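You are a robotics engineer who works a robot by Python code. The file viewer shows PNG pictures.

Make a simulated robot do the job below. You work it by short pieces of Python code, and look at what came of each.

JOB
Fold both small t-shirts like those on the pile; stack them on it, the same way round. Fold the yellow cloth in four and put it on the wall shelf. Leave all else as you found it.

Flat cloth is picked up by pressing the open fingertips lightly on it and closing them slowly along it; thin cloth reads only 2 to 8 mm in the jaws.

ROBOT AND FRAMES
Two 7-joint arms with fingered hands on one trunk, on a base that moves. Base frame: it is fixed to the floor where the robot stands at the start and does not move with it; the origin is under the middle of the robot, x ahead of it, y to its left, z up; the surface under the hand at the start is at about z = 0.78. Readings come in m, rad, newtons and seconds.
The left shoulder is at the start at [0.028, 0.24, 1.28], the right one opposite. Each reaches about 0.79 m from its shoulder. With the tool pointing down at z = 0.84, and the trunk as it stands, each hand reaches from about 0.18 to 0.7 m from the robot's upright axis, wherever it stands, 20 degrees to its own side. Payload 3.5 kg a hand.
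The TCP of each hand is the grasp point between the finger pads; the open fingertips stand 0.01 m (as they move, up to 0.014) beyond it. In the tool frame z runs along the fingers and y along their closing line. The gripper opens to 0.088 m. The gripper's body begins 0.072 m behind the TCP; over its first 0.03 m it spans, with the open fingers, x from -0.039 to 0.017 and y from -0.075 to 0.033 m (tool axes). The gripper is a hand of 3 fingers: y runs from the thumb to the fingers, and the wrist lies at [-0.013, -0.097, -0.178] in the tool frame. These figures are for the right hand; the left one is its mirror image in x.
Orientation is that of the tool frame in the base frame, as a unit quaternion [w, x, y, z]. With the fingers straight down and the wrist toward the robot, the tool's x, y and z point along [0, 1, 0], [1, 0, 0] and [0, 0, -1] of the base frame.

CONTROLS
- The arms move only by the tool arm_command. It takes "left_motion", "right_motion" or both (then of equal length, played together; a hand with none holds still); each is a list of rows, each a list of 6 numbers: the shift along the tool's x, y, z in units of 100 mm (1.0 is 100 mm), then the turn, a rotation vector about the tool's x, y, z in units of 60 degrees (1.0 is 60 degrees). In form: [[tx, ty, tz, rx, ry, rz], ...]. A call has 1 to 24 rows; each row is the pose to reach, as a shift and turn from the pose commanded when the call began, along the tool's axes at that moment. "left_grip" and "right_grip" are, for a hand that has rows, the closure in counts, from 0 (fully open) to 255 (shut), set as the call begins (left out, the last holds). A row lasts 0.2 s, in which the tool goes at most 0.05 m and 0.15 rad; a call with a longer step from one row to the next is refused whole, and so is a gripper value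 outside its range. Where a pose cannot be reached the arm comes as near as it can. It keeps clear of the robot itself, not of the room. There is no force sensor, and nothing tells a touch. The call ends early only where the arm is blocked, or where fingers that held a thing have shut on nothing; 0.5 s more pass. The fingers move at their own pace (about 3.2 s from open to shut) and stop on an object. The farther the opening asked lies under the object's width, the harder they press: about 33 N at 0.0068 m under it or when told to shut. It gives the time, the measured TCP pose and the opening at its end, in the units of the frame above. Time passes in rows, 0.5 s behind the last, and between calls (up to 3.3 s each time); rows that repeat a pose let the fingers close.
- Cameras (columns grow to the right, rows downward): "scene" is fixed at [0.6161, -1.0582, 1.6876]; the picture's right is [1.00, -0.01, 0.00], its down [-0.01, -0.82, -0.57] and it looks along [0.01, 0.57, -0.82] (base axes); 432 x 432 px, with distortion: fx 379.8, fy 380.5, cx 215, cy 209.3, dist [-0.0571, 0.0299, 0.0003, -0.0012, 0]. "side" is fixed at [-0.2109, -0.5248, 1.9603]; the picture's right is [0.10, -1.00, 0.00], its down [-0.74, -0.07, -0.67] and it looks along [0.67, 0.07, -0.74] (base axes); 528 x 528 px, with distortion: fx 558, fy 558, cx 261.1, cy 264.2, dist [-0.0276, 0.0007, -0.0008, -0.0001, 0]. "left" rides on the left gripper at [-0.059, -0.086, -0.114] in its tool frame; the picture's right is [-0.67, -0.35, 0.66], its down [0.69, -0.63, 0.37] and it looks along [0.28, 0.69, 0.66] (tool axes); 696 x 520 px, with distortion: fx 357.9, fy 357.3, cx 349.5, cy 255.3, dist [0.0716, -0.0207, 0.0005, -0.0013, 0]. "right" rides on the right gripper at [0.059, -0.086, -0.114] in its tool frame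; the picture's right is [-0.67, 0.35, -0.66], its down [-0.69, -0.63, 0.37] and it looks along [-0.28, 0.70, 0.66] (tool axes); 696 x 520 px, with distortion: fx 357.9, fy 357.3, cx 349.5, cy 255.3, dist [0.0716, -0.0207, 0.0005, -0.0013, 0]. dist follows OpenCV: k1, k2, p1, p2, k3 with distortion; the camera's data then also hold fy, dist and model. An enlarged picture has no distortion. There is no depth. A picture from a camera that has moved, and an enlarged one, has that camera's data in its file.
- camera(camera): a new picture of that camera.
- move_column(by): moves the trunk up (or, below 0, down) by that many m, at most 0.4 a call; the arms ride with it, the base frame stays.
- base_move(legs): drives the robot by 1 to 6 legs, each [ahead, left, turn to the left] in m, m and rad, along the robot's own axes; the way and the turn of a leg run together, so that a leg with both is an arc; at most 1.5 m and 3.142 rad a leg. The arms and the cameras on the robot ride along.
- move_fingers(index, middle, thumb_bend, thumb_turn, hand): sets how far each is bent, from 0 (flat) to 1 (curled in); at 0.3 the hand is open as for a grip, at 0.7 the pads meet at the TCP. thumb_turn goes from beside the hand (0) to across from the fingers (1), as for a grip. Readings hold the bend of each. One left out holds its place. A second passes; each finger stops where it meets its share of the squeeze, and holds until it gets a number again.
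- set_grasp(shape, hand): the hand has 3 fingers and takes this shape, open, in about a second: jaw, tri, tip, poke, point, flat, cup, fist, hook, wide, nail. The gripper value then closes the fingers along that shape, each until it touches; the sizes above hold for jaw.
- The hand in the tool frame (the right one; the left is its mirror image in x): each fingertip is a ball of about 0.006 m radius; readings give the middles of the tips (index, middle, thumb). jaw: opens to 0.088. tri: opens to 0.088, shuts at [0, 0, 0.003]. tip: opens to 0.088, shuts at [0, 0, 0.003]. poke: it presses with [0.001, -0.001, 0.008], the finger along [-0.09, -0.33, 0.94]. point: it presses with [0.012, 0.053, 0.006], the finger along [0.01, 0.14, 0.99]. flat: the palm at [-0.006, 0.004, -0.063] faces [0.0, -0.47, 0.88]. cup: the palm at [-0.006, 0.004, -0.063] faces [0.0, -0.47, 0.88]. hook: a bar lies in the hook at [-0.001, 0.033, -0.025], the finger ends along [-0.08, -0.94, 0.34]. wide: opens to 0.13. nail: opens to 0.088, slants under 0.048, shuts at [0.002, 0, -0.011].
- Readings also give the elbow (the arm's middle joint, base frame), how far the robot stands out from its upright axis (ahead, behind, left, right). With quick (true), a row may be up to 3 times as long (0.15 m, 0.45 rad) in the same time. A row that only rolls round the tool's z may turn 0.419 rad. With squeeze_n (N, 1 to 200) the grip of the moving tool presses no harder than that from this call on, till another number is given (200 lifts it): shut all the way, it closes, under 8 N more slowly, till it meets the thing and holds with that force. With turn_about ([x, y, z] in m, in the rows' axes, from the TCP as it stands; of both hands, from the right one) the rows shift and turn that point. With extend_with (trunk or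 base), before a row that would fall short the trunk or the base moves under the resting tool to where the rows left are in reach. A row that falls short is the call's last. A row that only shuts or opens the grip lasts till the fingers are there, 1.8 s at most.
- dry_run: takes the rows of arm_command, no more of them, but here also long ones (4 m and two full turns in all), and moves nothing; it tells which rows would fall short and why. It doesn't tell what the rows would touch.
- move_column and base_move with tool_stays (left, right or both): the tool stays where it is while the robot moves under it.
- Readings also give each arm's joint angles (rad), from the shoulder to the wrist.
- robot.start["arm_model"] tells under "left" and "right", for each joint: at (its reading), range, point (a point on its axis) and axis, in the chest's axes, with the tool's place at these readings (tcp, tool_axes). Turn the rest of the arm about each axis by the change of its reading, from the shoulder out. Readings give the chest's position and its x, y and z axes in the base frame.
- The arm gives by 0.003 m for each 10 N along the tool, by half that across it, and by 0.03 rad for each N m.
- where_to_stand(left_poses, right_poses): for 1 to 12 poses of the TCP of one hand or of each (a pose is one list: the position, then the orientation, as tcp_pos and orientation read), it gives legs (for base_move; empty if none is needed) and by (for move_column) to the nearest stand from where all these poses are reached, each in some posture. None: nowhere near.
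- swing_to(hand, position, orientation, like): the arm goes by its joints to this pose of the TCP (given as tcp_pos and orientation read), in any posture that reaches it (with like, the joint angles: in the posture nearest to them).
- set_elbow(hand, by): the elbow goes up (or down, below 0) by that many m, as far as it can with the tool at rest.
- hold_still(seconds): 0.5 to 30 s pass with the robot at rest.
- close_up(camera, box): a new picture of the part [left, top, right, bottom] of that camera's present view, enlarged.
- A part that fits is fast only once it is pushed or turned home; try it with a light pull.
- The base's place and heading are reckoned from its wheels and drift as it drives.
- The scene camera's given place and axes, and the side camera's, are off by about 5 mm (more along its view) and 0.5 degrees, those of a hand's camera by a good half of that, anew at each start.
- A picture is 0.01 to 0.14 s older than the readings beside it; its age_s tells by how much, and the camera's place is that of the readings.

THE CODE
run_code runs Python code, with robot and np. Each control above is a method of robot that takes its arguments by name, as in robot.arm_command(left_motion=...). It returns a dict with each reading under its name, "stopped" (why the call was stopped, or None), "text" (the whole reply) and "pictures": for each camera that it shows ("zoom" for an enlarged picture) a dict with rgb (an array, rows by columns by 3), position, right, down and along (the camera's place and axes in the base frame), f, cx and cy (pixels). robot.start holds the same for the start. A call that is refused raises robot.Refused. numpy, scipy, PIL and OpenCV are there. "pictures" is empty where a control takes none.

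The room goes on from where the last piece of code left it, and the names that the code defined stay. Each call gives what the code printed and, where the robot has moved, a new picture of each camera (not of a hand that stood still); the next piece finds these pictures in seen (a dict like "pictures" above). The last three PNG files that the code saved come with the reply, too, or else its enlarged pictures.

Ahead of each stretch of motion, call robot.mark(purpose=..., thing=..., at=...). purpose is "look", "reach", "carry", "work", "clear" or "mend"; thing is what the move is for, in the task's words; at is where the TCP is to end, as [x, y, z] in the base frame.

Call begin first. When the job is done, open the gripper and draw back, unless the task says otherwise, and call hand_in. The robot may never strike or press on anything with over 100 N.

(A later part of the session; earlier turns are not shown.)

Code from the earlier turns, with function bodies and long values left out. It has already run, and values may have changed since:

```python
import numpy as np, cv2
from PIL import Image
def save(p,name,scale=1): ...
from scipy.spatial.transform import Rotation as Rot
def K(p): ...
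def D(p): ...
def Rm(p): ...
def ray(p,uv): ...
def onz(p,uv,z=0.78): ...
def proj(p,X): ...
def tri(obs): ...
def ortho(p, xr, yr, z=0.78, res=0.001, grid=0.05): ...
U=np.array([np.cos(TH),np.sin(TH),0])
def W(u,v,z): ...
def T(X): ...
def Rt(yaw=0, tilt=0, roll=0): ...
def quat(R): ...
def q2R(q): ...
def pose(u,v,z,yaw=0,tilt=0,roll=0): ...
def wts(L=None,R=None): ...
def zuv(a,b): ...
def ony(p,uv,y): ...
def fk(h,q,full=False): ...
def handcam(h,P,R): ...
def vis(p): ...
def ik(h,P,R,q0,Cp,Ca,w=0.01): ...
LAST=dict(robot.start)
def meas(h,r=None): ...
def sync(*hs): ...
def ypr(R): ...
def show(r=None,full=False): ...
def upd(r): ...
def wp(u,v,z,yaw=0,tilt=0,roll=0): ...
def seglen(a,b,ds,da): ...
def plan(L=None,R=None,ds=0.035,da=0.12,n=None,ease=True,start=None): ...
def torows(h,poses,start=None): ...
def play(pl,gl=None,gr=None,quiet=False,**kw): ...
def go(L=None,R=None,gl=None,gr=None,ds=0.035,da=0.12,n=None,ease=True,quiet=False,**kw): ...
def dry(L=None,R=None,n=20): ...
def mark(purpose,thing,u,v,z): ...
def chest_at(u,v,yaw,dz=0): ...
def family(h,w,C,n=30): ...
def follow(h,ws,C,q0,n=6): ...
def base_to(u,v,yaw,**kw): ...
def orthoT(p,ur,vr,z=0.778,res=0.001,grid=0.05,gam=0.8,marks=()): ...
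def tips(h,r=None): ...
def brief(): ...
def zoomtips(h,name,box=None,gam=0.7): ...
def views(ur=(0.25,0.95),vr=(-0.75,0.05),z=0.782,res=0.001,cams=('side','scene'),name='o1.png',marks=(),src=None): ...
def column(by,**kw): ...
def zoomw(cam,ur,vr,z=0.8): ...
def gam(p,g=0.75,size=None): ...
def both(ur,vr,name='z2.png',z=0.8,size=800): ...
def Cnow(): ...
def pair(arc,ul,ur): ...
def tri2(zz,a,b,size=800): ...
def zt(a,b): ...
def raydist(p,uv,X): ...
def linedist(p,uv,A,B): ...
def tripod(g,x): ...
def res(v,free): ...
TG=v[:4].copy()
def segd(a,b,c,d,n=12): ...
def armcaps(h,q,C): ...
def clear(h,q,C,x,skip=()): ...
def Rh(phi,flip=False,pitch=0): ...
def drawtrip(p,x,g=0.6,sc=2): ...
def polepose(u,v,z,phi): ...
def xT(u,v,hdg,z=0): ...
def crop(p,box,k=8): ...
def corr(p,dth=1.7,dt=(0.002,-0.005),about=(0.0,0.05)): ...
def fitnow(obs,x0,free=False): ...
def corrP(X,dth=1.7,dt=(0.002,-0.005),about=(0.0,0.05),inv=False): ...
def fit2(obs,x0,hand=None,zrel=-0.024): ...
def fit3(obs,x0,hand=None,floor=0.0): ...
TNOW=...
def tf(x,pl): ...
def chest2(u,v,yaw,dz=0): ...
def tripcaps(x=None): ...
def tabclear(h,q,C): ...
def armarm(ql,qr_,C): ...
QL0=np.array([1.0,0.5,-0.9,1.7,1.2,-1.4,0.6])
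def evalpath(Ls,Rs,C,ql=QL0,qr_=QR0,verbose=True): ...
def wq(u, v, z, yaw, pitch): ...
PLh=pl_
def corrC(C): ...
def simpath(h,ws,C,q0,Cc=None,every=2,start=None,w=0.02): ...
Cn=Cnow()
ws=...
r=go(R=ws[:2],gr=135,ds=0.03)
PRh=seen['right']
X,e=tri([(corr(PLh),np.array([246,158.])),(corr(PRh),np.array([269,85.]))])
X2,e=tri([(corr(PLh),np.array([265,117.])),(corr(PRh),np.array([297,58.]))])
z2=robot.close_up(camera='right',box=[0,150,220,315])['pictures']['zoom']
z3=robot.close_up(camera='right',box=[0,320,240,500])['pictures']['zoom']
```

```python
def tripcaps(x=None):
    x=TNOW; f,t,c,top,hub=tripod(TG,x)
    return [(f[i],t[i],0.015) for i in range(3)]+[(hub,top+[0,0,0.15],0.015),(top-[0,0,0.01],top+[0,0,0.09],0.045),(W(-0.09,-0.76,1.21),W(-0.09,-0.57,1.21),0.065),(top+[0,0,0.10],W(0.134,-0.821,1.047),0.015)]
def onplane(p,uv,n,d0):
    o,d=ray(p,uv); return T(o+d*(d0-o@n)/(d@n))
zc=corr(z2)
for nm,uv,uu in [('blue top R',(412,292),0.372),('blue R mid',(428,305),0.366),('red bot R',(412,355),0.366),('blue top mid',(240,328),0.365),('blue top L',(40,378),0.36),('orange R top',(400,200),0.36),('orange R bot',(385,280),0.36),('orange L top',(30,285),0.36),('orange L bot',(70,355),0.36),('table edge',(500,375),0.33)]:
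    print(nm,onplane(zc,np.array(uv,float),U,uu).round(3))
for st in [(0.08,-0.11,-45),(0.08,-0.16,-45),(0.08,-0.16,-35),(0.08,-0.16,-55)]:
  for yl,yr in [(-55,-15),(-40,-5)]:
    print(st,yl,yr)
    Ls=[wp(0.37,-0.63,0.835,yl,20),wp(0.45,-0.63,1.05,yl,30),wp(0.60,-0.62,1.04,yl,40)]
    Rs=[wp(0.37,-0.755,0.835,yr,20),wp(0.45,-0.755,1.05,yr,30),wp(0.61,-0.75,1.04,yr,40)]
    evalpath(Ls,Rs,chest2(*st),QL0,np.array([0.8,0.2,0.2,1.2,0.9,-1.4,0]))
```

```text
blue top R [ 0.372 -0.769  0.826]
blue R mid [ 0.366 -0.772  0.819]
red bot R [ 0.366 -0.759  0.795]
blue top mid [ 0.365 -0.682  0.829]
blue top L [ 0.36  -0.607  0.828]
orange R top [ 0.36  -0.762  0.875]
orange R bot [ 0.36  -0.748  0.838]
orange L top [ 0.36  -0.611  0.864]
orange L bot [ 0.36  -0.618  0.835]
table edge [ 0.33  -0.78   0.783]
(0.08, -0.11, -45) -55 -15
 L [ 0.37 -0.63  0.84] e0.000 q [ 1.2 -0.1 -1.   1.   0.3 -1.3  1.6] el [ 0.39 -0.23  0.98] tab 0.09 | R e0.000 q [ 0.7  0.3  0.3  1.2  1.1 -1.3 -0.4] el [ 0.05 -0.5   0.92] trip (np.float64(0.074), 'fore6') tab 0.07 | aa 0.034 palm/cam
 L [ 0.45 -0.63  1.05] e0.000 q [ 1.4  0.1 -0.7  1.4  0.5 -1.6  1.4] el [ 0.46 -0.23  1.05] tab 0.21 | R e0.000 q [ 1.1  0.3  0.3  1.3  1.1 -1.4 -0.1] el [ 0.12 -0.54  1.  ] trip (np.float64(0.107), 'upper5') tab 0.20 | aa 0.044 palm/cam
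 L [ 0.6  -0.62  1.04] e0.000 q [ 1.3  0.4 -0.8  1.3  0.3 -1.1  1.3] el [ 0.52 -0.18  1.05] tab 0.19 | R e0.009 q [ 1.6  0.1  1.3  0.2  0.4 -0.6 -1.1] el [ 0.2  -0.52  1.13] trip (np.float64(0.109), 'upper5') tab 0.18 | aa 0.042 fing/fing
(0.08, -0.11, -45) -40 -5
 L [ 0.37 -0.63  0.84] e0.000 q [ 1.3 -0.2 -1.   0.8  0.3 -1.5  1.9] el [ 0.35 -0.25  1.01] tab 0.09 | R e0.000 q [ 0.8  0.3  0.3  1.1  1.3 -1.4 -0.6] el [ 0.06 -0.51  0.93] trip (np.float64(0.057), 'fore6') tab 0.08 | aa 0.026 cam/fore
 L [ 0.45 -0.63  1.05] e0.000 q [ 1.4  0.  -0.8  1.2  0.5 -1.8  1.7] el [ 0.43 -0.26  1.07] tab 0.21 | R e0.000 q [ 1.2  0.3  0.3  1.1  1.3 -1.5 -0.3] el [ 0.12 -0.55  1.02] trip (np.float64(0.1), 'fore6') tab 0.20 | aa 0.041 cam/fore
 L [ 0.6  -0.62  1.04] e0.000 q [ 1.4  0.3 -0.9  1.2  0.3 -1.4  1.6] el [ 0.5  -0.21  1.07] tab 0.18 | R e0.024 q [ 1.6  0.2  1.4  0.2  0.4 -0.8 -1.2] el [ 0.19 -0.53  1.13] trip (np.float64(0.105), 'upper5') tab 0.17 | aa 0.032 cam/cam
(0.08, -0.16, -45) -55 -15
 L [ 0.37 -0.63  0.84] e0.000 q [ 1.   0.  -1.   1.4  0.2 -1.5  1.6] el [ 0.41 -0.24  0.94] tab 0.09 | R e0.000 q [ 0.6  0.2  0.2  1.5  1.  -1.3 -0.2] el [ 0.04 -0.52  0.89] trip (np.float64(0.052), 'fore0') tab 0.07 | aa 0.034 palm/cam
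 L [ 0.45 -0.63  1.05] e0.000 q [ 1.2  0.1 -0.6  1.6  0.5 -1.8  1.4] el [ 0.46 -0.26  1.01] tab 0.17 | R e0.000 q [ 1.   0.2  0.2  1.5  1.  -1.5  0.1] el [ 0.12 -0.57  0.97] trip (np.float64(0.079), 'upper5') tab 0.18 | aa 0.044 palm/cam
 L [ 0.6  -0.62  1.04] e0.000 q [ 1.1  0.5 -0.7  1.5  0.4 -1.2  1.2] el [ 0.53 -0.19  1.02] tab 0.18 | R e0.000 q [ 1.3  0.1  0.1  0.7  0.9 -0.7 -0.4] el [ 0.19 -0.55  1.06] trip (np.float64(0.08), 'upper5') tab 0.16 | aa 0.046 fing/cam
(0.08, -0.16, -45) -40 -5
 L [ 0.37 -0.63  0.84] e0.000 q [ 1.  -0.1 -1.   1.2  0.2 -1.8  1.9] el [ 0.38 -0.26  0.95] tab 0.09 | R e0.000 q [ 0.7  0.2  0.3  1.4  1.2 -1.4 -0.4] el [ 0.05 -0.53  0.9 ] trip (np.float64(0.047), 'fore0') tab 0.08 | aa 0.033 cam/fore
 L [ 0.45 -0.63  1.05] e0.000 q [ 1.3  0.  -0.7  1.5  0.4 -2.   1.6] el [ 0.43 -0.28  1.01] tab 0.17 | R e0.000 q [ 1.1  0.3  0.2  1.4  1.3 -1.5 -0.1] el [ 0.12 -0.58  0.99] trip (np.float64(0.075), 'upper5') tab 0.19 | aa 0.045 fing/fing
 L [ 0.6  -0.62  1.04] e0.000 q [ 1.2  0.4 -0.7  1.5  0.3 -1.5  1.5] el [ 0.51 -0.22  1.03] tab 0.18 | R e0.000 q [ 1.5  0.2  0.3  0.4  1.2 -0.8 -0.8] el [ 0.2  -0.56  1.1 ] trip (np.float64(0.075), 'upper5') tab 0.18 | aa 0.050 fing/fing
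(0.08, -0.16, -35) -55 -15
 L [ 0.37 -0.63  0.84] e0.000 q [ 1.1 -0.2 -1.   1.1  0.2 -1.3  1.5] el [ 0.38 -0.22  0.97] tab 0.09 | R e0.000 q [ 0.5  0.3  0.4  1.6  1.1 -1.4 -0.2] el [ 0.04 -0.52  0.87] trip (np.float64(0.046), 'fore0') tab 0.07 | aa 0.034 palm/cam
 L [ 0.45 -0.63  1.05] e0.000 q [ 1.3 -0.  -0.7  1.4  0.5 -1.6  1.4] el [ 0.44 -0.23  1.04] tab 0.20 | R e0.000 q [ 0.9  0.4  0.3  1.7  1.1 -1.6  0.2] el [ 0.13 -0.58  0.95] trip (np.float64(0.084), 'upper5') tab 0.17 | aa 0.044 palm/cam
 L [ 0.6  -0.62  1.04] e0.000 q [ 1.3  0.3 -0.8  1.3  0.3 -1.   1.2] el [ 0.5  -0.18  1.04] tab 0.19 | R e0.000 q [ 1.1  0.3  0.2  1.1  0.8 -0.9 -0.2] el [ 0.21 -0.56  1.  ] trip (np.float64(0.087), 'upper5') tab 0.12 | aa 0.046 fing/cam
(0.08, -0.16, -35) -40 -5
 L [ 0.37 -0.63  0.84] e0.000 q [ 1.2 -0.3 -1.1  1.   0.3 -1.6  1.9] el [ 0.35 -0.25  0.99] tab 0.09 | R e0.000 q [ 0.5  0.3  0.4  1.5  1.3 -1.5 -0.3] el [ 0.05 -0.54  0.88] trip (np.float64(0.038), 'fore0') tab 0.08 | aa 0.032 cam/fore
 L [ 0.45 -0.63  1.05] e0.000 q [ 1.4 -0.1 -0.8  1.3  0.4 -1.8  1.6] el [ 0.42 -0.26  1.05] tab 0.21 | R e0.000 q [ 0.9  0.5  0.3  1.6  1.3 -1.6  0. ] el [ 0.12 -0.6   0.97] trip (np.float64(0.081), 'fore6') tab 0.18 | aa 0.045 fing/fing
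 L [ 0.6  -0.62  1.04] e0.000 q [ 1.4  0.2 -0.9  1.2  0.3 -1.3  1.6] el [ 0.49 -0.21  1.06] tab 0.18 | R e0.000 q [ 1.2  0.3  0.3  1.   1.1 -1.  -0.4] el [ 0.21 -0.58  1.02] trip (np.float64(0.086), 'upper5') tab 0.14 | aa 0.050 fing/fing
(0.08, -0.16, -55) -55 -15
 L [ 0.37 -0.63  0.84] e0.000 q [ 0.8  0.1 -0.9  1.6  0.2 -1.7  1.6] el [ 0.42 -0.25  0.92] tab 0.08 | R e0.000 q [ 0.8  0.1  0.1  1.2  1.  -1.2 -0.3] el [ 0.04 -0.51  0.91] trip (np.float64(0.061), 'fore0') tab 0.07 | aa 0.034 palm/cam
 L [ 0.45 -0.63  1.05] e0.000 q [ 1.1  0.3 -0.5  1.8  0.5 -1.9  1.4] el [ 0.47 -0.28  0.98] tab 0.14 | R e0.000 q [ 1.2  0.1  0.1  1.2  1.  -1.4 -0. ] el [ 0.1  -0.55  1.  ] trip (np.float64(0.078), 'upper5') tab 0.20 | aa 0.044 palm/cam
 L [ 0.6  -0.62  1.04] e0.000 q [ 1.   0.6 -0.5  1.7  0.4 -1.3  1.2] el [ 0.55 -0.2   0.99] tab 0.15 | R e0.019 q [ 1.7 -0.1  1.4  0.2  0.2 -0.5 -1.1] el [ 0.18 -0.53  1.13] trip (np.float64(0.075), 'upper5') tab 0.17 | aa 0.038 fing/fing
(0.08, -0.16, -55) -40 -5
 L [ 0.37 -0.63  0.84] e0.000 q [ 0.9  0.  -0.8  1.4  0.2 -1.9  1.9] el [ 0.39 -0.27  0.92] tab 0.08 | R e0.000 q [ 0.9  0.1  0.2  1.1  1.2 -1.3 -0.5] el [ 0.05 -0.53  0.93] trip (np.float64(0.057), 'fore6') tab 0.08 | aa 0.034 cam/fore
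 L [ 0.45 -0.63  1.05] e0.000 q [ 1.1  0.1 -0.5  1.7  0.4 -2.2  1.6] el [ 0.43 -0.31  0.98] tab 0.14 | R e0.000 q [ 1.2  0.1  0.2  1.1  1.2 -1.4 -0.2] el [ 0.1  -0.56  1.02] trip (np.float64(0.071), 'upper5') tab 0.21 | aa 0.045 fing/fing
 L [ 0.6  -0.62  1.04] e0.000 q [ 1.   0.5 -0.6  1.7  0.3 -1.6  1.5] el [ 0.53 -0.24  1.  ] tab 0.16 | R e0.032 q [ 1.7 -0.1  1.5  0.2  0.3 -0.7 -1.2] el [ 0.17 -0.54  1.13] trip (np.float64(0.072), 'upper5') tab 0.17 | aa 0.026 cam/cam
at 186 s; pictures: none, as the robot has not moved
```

```python
RAW=dict(LAST)
_Rz=Rot.from_euler('z',1.7,degrees=True).as_matrix(); DR=[_Rz,corrP(np.zeros(3))]
def _fix():
    Rz,t_=DR; LAST.update(RAW)
    for k in ('left_tcp_pos','right_tcp_pos','left_elbow','right_elbow','chest position'): LAST[k]=(Rz@np.array(RAW[k])+t_).tolist()
    for h in ('left','right'):
        x,y,z,w=Rot.from_matrix(Rz@q2R(RAW[h+'_orientation'])).as_quat(); LAST[h+'_orientation']=[w,x,y,z]
    LAST['chest axes']=(np.array(RAW['chest axes'])@Rz.T).tolist()
    x,y,hd=RAW['robot x, y, heading']; p=Rz@[x,y,0]+t_; LAST['robot x, y, heading']=[p[0],p[1],hd+np.arctan2(Rz[1,0],Rz[0,0])]
def upd(r):
    RAW.update({k:v for k,v in r.items() if k!='pictures'}); _fix(); return r
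def adddrift(dth,du,dv):
    x,y,_=LAST['robot x, y, heading']; b=np.array([x,y,0]); Rz=Rot.from_euler('z',dth,degrees=True).as_matrix()
    DR[1]=b+Rz@(DR[1]-b)+W(du,dv,0); DR[0]=Rz@DR[0]; _fix(); sync()
def cp(p):
    q=dict(p); q['position']=DR[0]@np.array(p['position'])+DR[1]
    for k in ('right','down','along'): q[k]=DR[0]@np.array(p[k])
    return q
def hc(h): return cp(robot.camera(camera=h)['pictures'][h])
def mark(purpose,thing,u,v,z): robot.mark(purpose=purpose,thing=thing,at=[float(a) for a in DR[0].T@(W(u,v,z)-DR[1])])
def chk():
    C_=Cnow(); ql=np.array(LAST['left_joint angles']); qr=np.array(LAST['right_joint angles'])
    print('trip R',clear('right',qr,C_,None),'L',clear('left',ql,C_,None),'tab %.3f %.3f'%(tabclear('left',ql,C_),tabclear('right',qr,C_)),'aa',armarm(ql,qr,C_))
_fix(); sync(); show()
mark('reach','orange t-shirt',0.12,-0.44,0.9)
r=upd(robot.set_elbow(hand='right',by=-0.12)); print(r['text'][:300]); sync(); show(); chk()
```

```text
t 185.7 stopped: None
  left uvz [ 0.3773 -0.2328  0.9597] ypr [-126.    22.1    0.1] w 0.0324 cmd-meas [0. 0. 0.] elbow [0.54 0.17 1.13] q [0.83, 1.47, -0.82, 2.13, 2.2, -0.58, -0.56]
  right uvz [-0.1115 -0.5171  0.8902] ypr [-88.3  25.1  54.9] w 0.0407 cmd-meas [0. 0. 0.] elbow [-0.44 -0.17  0.99] q [-0.42, 0.95, 0.17, 2.04, 1.87, -0.04, -0.07]
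  base [-0.     0.044] -57.9 chest [0.008 0.035 1.144] out [0.47, 0.26, 0.58, 0.55] trunk [-0.222, 0.233]
t: 187.0
left_tcp_pos: [0.302, -0.3172, 0.9597]
left_orientation: [0.174, 0.885, -0.423, -0.082]
left_width: 0.0324
left_shape: jaw
left_bend: [0.56, 0.56, 0.55, 1.0]
left_fingertips: [[-0.0045, 0.0211, 0.0028], [0.0092, 0.022, 0.0028], [-0.0001, -0.0226, 0.0021]]
left_joint angles: [0.831, 1.466, -
t 187.0 stopped: None
  left uvz [ 0.3777 -0.2326  0.9597] ypr [-126.    22.2    0.1] w 0.0324 cmd-meas [0. 0. 0.] elbow [0.54 0.17 1.13] q [0.83, 1.47, -0.82, 2.13, 2.2, -0.58, -0.56]
  right uvz [-0.1109 -0.5175  0.8903] ypr [-88.5  25.   55. ] w 0.0407 cmd-meas [0. 0. 0.] elbow [-0.32 -0.12  0.87] q [-0.21, 0.36, 0.52, 2.05, 1.6, -0.8, 0.22]
  base [-0.     0.044] -57.9 chest [0.009 0.035 1.145] out [0.47, 0.26, 0.58, 0.52] trunk [-0.222, 0.233]
trip R (np.float64(0.079), 'fing2') L (np.float64(0.51), 'fing0') tab 0.205 0.508 aa (np.float64(0.35915817047383786), 'upper/upper')
at 187 s; pictures: scene, side
```

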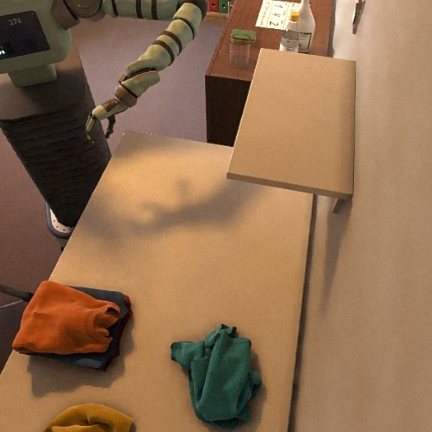

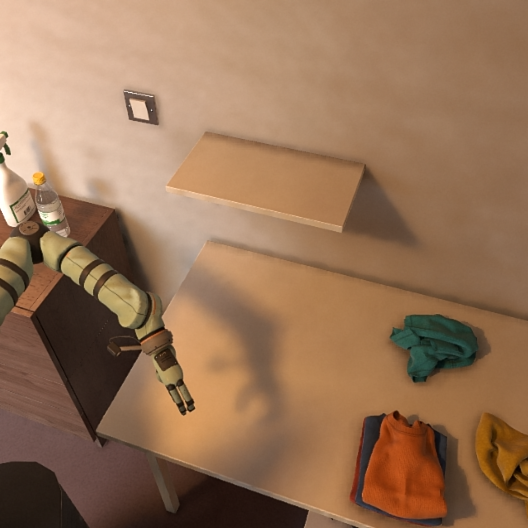

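```python
Rs=[wp(-0.03,-0.50,0.88,-68,25,22),wp(0.07,-0.51,0.92,-37,20,0)]
Ls=[wp(0.30,-0.31,0.95,-100,21),wp(0.21,-0.39,0.94,-70,20)]
qr=simpath('right',Rs,Cnow(),LAST['right_joint angles']); ql=simpath('left',Ls,Cnow(),LAST['left_joint angles'])
print(dry(Ls,Rs)); print(armarm(ql,qr,Cnow()))
for s_ in np.linspace(0,1,6):
    C_=chest2(0.08*s_,0.044-0.179*s_,-57.9+21.9*s_); print(round(s_,1),clear('right',qr,C_,None),clear('left',ql,C_,None),round(tabclear('right',qr,C_),3),round(tabclear('left',ql,C_),3))
```

```text
0 [-0.1  -0.52  0.89] [-86.  26.  51.] e0.000 q [-0.2   0.36  0.5   2.07  1.51 -0.82  0.25] el [-0.32 -0.12  0.87] wr [-0.26 -0.39  0.94] (np.float64(0.082), 'fing2') tab 0.50
2 [-0.06 -0.51  0.88] [-77.  26.  36.] e0.000 q [-0.13  0.35  0.42  2.17  1.21 -0.97  0.4 ] el [-0.3  -0.14  0.87] wr [-0.21 -0.39  0.96] (np.float64(0.084), 'fing0') tab 0.45
4 [-0.03 -0.5   0.88] [-67.  25.  22.] e0.000 q [-0.04  0.33  0.3   2.25  0.97 -1.17  0.49] el [-0.28 -0.16  0.86] wr [-0.16 -0.39  0.99] (np.float64(0.083), 'fing0') tab 0.41
6 [ 0.02 -0.5   0.9 ] [-53.  24.  11.] e0.000 q [ 0.11  0.43  0.19  2.22  1.   -1.32  0.49] el [-0.27 -0.21  0.87] wr [-0.12 -0.41  1.02] (np.float64(0.086), 'fing0') tab 0.39
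8 [ 0.06 -0.51  0.92] [-40.  21.   2.] e0.000 q [ 0.3   0.51  0.07  2.16  1.05 -1.47  0.48] el [-0.25 -0.27  0.89] wr [-0.07 -0.42  1.05] (np.float64(0.094), 'fore5') tab 0.37
9 [ 0.07 -0.51  0.92] [-37.  20.  -0.] e0.000 q [ 0.34  0.52  0.04  2.15  1.07 -1.5   0.48] el [-0.24 -0.28  0.89] wr [-0.06 -0.43  1.05] (np.float64(0.088), 'fore5') tab 0.36
0 [ 0.37 -0.24  0.96] [-122.   22.    0.] e0.000 q [ 0.92  1.44 -0.92  2.17  1.93 -0.49 -0.3 ] el [0.54 0.15 1.13] wr [ 0.46 -0.12  1.09] (np.float64(0.492), 'fing0') tab 0.21
2 [ 0.33 -0.28  0.95] [-110.   21.   -0.] e0.000 q [ 0.87  1.2  -0.81  2.26  1.15 -0.76  0.64] el [0.54 0.11 1.07] wr [ 0.39 -0.14  1.08] (np.float64(0.442), 'fing0') tab 0.22
4 [ 0.29 -0.32  0.95] [-98.  21.  -0.] e0.000 q [ 0.9   0.91 -0.82  2.27  0.89 -1.22  1.12] el [0.51 0.05 1.02] wr [ 0.33 -0.17  1.08] (np.float64(0.392), 'fing0') tab 0.19
6 [ 0.26 -0.35  0.95] [-85.  21.  -0.] e0.000 q [ 0.95  0.62 -0.89  2.2   0.78 -1.64  1.45] el [ 0.46 -0.02  0.98] wr [ 0.26 -0.2   1.08] (np.float64(0.344), 'fing0') tab 0.14
8 [ 0.22 -0.38  0.94] [-73.  20.  -0.] e0.000 q [ 0.99  0.33 -0.92  2.03  0.7  -1.97  1.69] el [ 0.39 -0.07  0.96] wr [ 0.19 -0.23  1.07] (np.float64(0.296), 'fing0') tab 0.12
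9 [ 0.21 -0.39  0.94] [-70.  20.   0.] e0.000 q [ 0.99  0.26 -0.92  1.98  0.68 -2.03  1.73] el [ 0.38 -0.08  0.96] wr [ 0.17 -0.24  1.07] (np.float64(0.286), 'fing0') tab 0.12
every row is in reach
left fingertips at the last pose, as now bent (base frame): [[0.095, -0.447, 0.944], [0.109, -0.447, 0.944], [0.097, -0.406, 0.93]]
right fingertips at the last pose, as now bent (base frame): [[-0.048, -0.522, 0.926], [-0.059, -0.531, 0.925], [-0.083, -0.485, 0.907]]
(np.float64(0.09088380470422541), 'cam/cam')
0.0 (np.float64(0.089), 'fore5') (np.float64(0.284), 'fing0') 0.361 0.115
0.2 (np.float64(0.08), 'fore5') (np.float64(0.305), 'fing0') 0.321 0.115
0.4 (np.float64(0.093), 'fore5') (np.float64(0.321), 'cam5') 0.283 0.115
0.6 (np.float64(0.095), 'fore0') (np.float64(0.339), 'cam5') 0.232 0.115
0.8 (np.float64(0.067), 'fore0') (np.float64(0.36), 'cam5') 0.186 0.115
1.0 (np.float64(0.034), 'fore0') (np.float64(0.385), 'cam5') 0.147 0.115
at 187 s; pictures: scene, side
```

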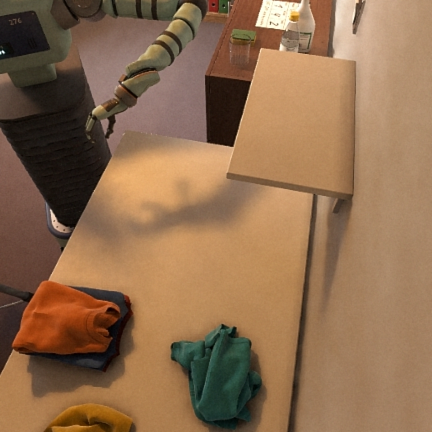

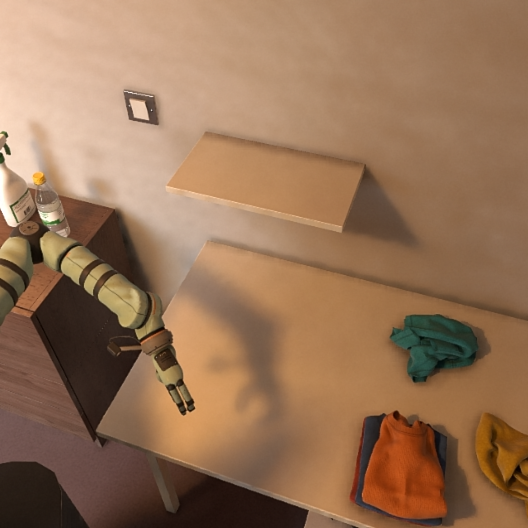

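```python
Rs=[wp(-0.02,-0.49,0.87,-68,25,22),wp(0.11,-0.49,0.91,-37,20,0)]
Ls=[wp(0.31,-0.31,0.95,-100,21),wp(0.26,-0.38,0.94,-70,20)]
mark('reach','orange t-shirt',0.11,-0.49,0.91)
r=go(Ls,Rs,gl=110,gr=110); chk()
qr=np.array(LAST['right_joint angles']); ql=np.array(LAST['left_joint angles'])
for s_ in np.linspace(0,1,6):
    C_=chest2(0.08*s_,0.044-0.179*s_,-57.9+21.9*s_); print(round(s_,1),clear('right',qr,C_,None),round(tabclear('right',qr,C_),3),round(tabclear('left',ql,C_),3))
```

```text
t 190.1 stopped: None
  left uvz [ 0.2593 -0.3805  0.9395] ypr [-70.2  20.    0.3] w 0.0486 cmd-meas [0.0007 0.0005 0.0005] elbow [ 0.44 -0.06  1.  ] q [1.08, 0.51, -0.99, 2.06, 0.78, -1.91, 1.8]
  right uvz [ 0.1093 -0.4903  0.9089] ypr [-36.7  19.6  -0.1] w 0.05 cmd-meas [0.0007 0.0003 0.0011] elbow [-0.21 -0.27  0.88] q [0.38, 0.41, -0.05, 2.15, 0.93, -1.54, 0.52]
  base [-0.     0.044] -57.9 chest [0.009 0.034 1.145] out [0.56, 0.26, 0.37, 0.42] trunk [-0.222, 0.233]
trip R (np.float64(0.116), 'fore5') L (np.float64(0.327), 'fing0') tab 0.157 0.324 aa (np.float64(0.09455683204241097), 'cam/cam')
0.0 (np.float64(0.118), 'fore5') 0.323 0.155
0.2 (np.float64(0.117), 'fore5') 0.286 0.155
0.4 (np.float64(0.132), 'fore5') 0.252 0.155
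0.6 (np.float64(0.121), 'fore0') 0.22 0.155
0.8 (np.float64(0.09), 'fore0') 0.178 0.155
1.0 (np.float64(0.055), 'fore0') 0.144 0.155
at 190 s; pictures: scene, right, left, side
```

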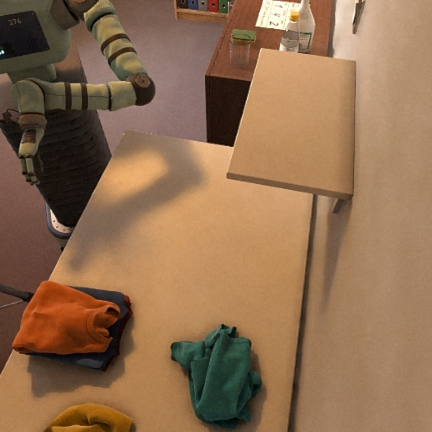

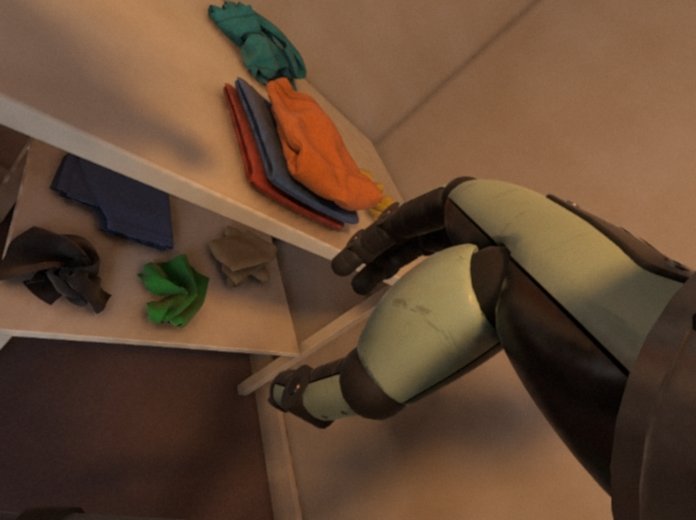

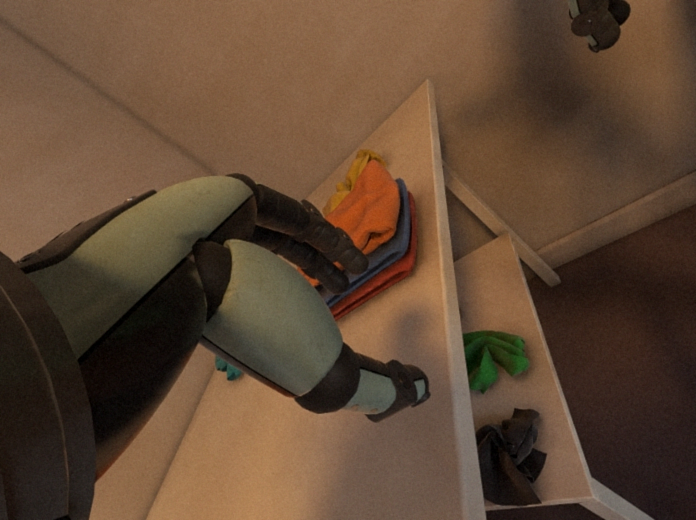

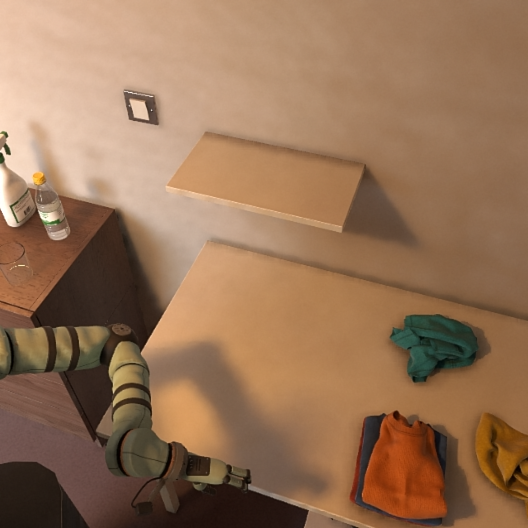

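```python
def overlay(p,g=0.6,sc=1):
    im=gam(p,g).copy()
    def ln(a,b,col=(0,255,0)):
        Ps=np.linspace(W(*a),W(*b),40); ok=((Ps-p['position'])@p['along'])>0.6*np.linalg.norm(Ps-p['position'],axis=1)
        for q in proj(p,Ps)[ok]: cv2.circle(im,(int(round(q[0])),int(round(q[1]))),1,col,-1)
    ln((0.33,-0.02,0.781),(0.33,-1.245,0.781)); ln((0.98,-0.02,0.781),(0.98,-1.245,0.781)); ln((0.33,-1.245,0.781),(0.98,-1.245,0.781)); ln((0.33,-0.02,0.781),(0.98,-0.02,0.781))
    cs=[(0.357,-0.609),(0.366,-0.779),(0.555,-0.768),(0.545,-0.59)]
    for i in range(4): ln((*cs[i],0.822),(*cs[(i+1)%4],0.822),(0,255,255))
    return im
o0=np.hstack([overlay(cp(seen['left'])),overlay(cp(seen['right']))])
mark('reach','orange t-shirt',0.38,-0.58,0.91)
r=base_to(0.08,-0.12,-36); chk()
PL,PR=hc('left'),hc('right')
Image.fromarray(np.vstack([o0,np.hstack([overlay(PL),overlay(PR)])])).save('h.png')
```

```text
t 192.3 stopped: None
  left uvz [ 0.4809 -0.4102  0.9397] ypr [-47.7  20.    0.3] w 0.0486 cmd-meas [0. 0. 0.] elbow [ 0.52 -0.05  1.  ] q [1.08, 0.51, -0.99, 2.06, 0.78, -1.91, 1.8]
  right uvz [ 0.3845 -0.5693  0.9095] ypr [-14.2  19.9  -0.2] w 0.05 cmd-meas [0. 0. 0.] elbow [ 0.   -0.49  0.88] q [0.38, 0.41, -0.05, 2.15, 0.93, -1.54, 0.52]
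  base [ 0.077 -0.114] -35.5 chest [ 0.091 -0.123  1.145] out [0.56, 0.26, 0.37, 0.42] trunk [-0.222, 0.232]
trip R (np.float64(0.073), 'fore0') L (np.float64(0.44), 'cam5') tab 0.157 0.157 aa (np.float64(0.09401871547397286), 'cam/cam')
at 192 s; pictures: scene, right, left, side, h.png
```

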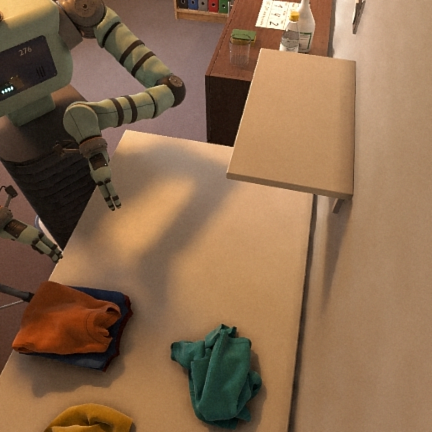

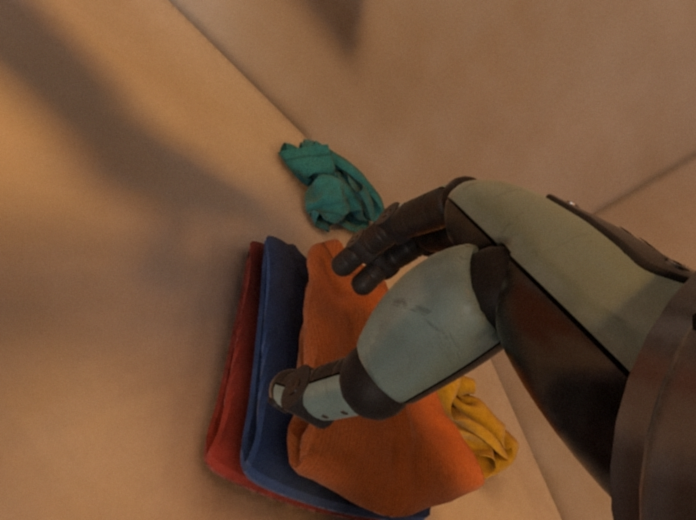

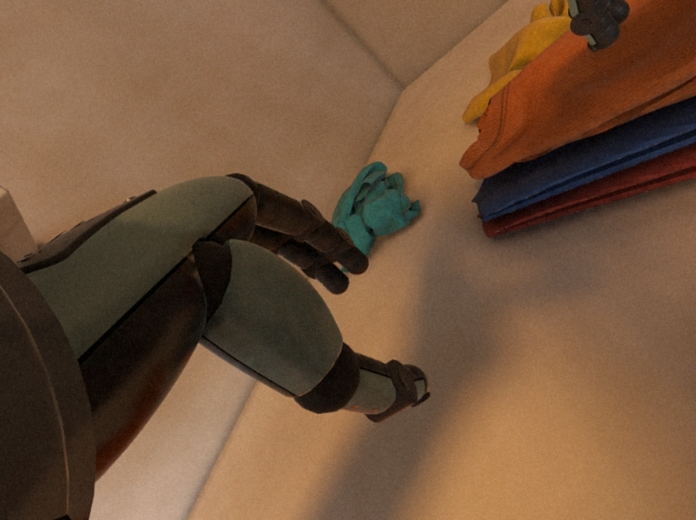

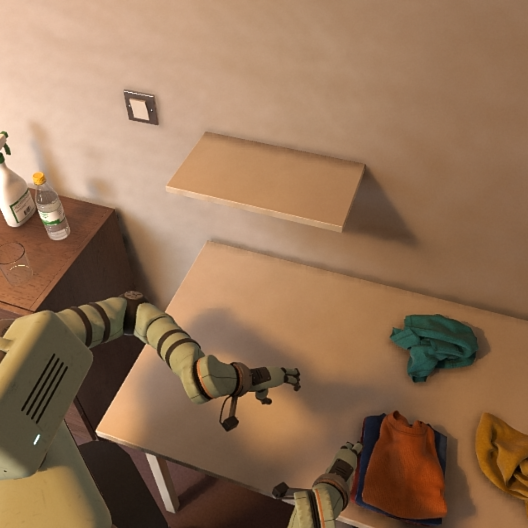

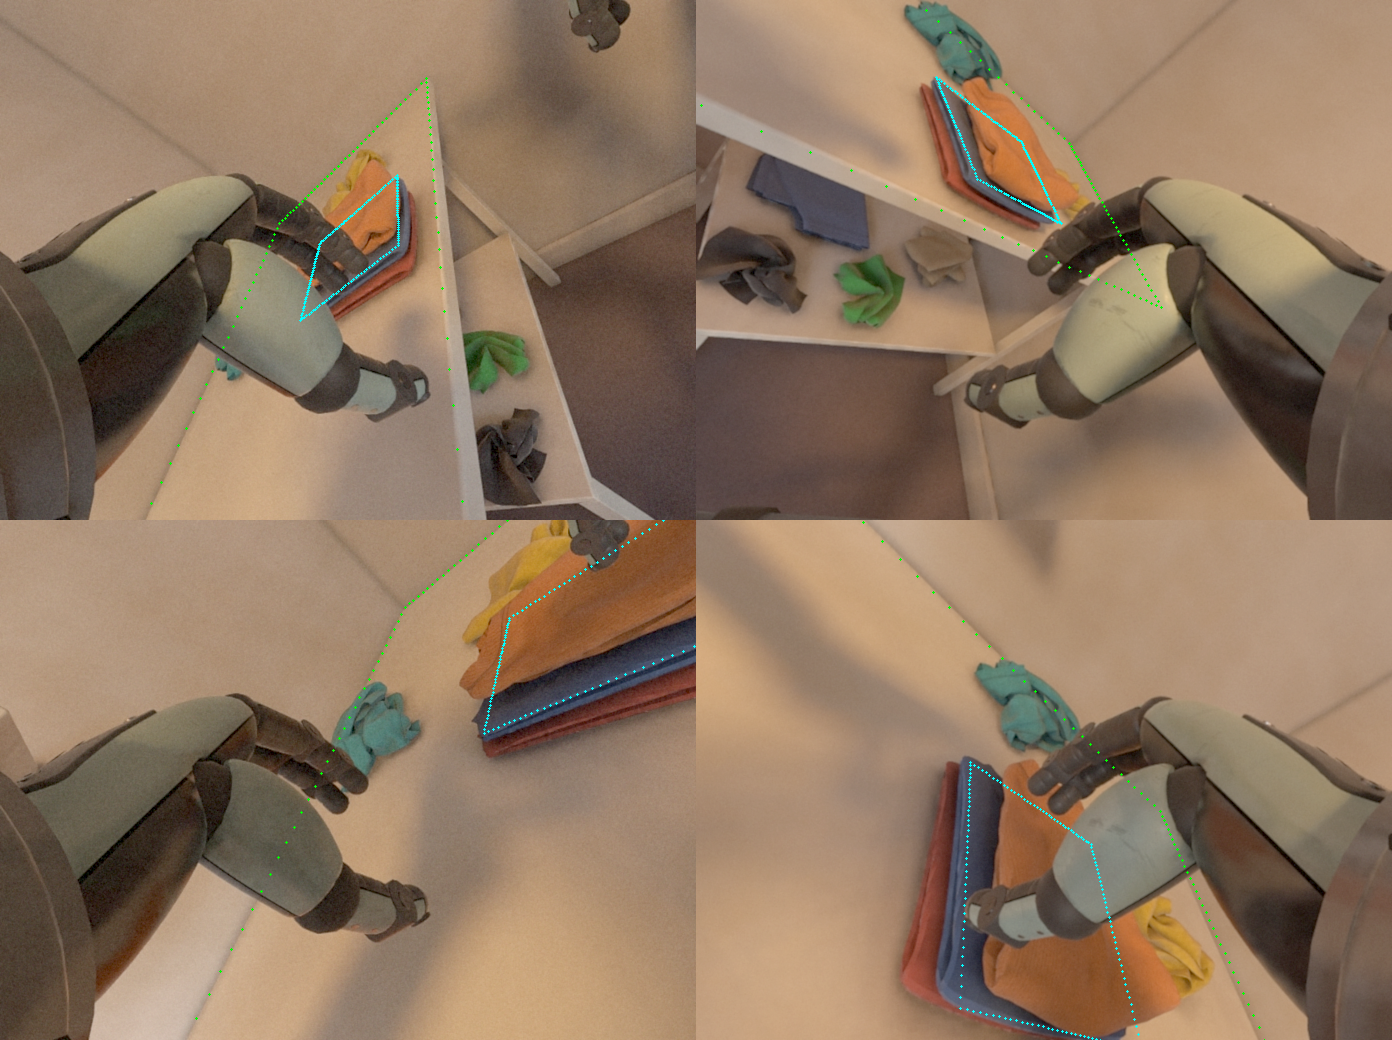

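```python
z1=cp(robot.close_up(camera='left',box=[440,20,696,212])['pictures']['zoom'])
z2=cp(robot.close_up(camera='right',box=[190,270,523,520])['pictures']['zoom'])
Image.fromarray(np.hstack([gam(z1,0.5),gam(z2,0.5)])).save('h.png')
src={'side':seen['side'],'scene':seen['scene'],'r':PR}
_=views((0.28,0.65),(-0.85,-0.53),z=0.852,res=0.0006,cams=('side','scene','r'),src=src)
```

```text
at 192 s; pictures: h.png, o1.png
```

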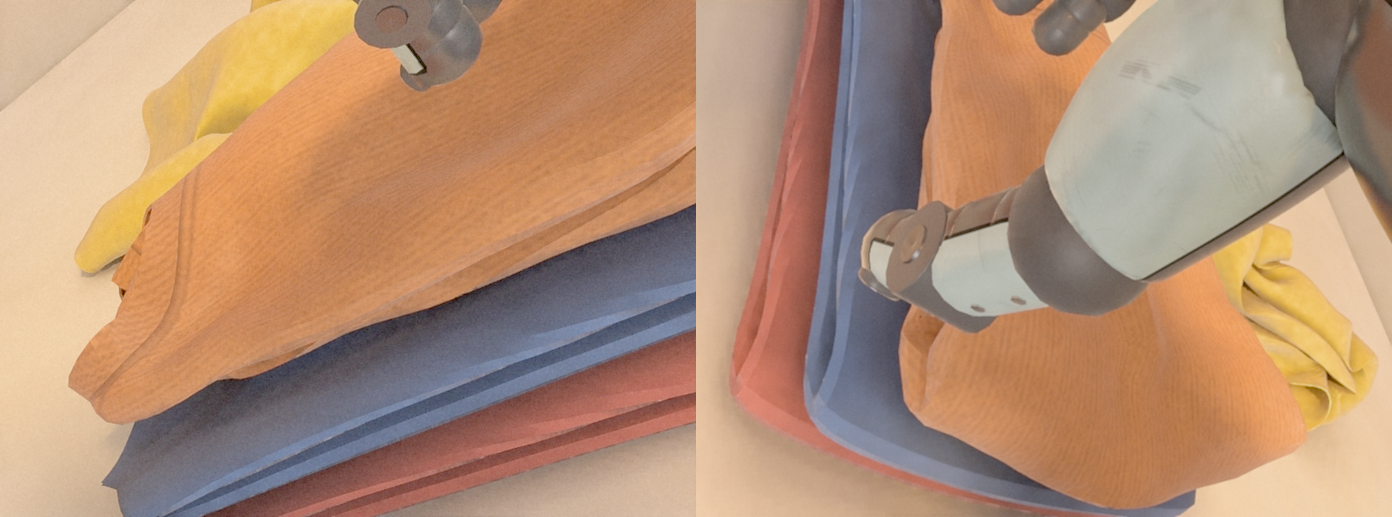

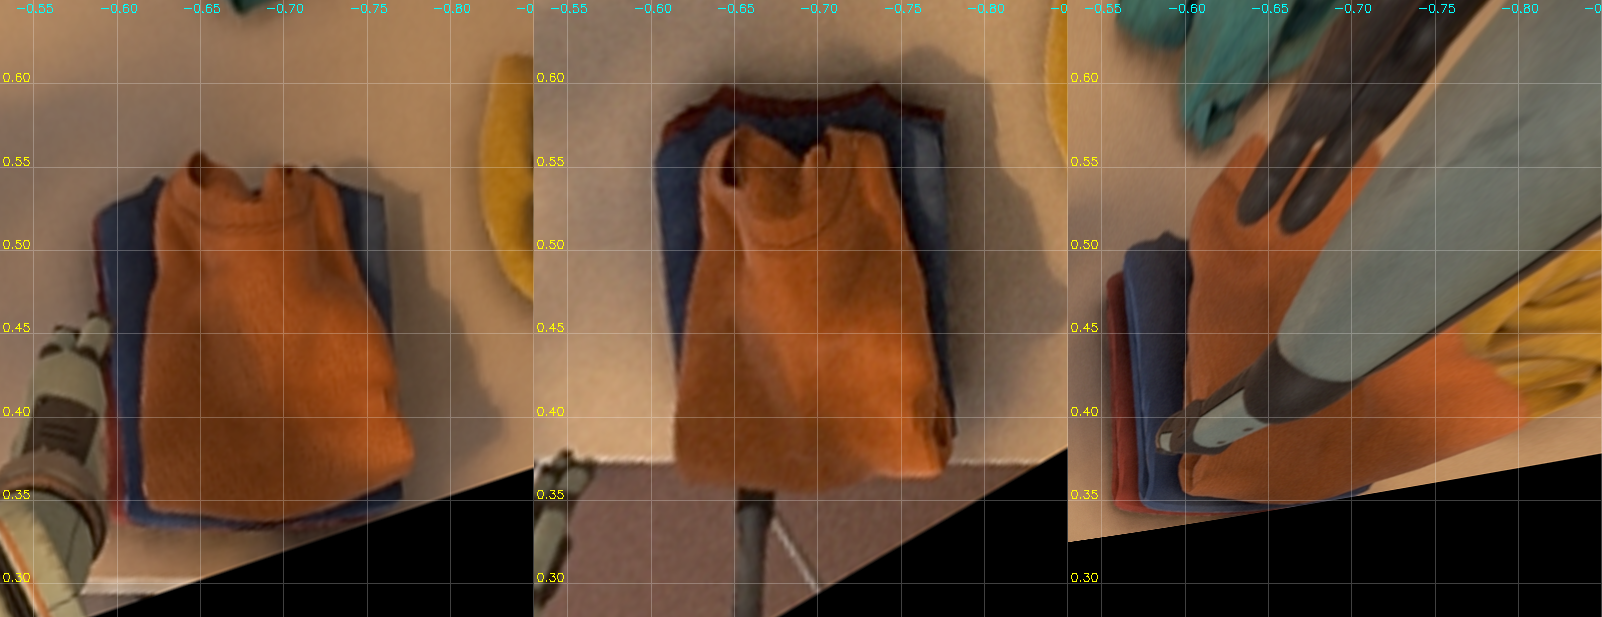

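```python
Ls=[wp(0.40,-0.56,0.92,-45,14),wp(0.365,-0.629,0.885,-45,10),wp(0.365,-0.629,0.84,-45,10)]
Rs=[wp(0.38,-0.70,0.92,-10,14),wp(0.378,-0.748,0.89,-8,10),wp(0.378,-0.748,0.84,-8,10)]
L2=[wp(0.39,-0.626,0.93,-45,12),wp(0.47,-0.62,1.02,-42,22),wp(0.585,-0.615,1.06,-40,35)]
R2=[wp(0.402,-0.751,0.93,-8,12),wp(0.48,-0.748,1.02,-10,22),wp(0.595,-0.745,1.06,-12,35)]
evalpath(Ls+L2,Rs+R2,Cnow(),np.array(LAST['left_joint angles']),np.array(LAST['right_joint angles']))
print(dry(Ls+L2,Rs+R2,n=24))
```

```text
L [ 0.4  -0.56  0.92] e0.000 q [ 1.3 -0.  -1.   1.3  0.8 -1.8  1.8] el [ 0.43 -0.2   1.03] tab 0.15 | R e0.000 q [ 0.6  0.6  0.1  1.7  1.3 -1.5  0.2] el [ 0.03 -0.56  0.93] trip (np.float64(0.032), 'fore0') tab 0.13 | aa 0.049 cam/cam
 L [ 0.36 -0.63  0.88] e0.000 q [ 1.5 -0.3 -1.1  0.6  0.7 -1.4  1.6] el [ 0.34 -0.25  1.07] tab 0.13 | R e0.000 q [ 0.7  0.6  0.1  1.4  1.4 -1.5 -0. ] el [ 0.04 -0.57  0.95] trip (np.float64(0.038), 'upper0') tab 0.11 | aa 0.022 palm/cam
 L [ 0.36 -0.63  0.84] e0.001 q [ 1.6 -0.4 -1.6  0.5  1.1 -1.1  1.7] el [ 0.32 -0.26  1.08] tab 0.10 | R e0.000 q [ 0.6  0.6  0.1  1.3  1.3 -1.4 -0.2] el [ 0.04 -0.56  0.93] trip (np.float64(0.042), 'fore0') tab 0.07 | aa 0.022 palm/cam
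 L [ 0.39 -0.63  0.93] e0.000 q [ 1.8 -0.2 -1.5  0.8  1.2 -1.3  1.8] el [ 0.38 -0.25  1.13] tab 0.15 | R e0.000 q [ 0.8  0.6  0.1  1.4  1.4 -1.5  0. ] el [ 0.06 -0.58  0.97] trip (np.float64(0.054), 'fore0') tab 0.14 | aa 0.028 palm/cam
 L [ 0.47 -0.62  1.02] e0.000 q [ 1.9  0.1 -1.4  1.   1.1 -1.4  1.9] el [ 0.43 -0.23  1.18] tab 0.20 | R e0.000 q [ 1.   0.6  0.1  1.3  1.3 -1.4  0.1] el [ 0.12 -0.59  1.01] trip (np.float64(0.097), 'upper5') tab 0.18 | aa 0.034 palm/cam
 L [ 0.58 -0.62  1.06] e0.000 q [ 1.9  0.2 -1.5  0.9  0.8 -1.2  1.9] el [ 0.47 -0.2   1.19] tab 0.21 | R e0.000 q [ 1.2  0.4  0.   0.9  1.1 -1.  -0.2] el [ 0.19 -0.56  1.06] trip (np.float64(0.11), 'upper5') tab 0.17 | aa 0.039 palm/cam
left hand would fall short: row 10, 11, 12, 13, 14 (row 10: the arm would meet the robot's body; short by 0.021 m and 0.017 rad; another posture of the arm reaches the last pose; with extend_with the robot looks for a place from which the rows are in reach)
left fingertips at the last pose, as now bent (base frame): [[0.414, -0.765, 1.076], [0.426, -0.757, 1.076], [0.389, -0.72, 1.04]]
right fingertips at the last pose, as now bent (base frame): [[0.406, -0.876, 1.075], [0.399, -0.888, 1.075], [0.357, -0.857, 1.04]]
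at 192 s; pictures: scene, side
```

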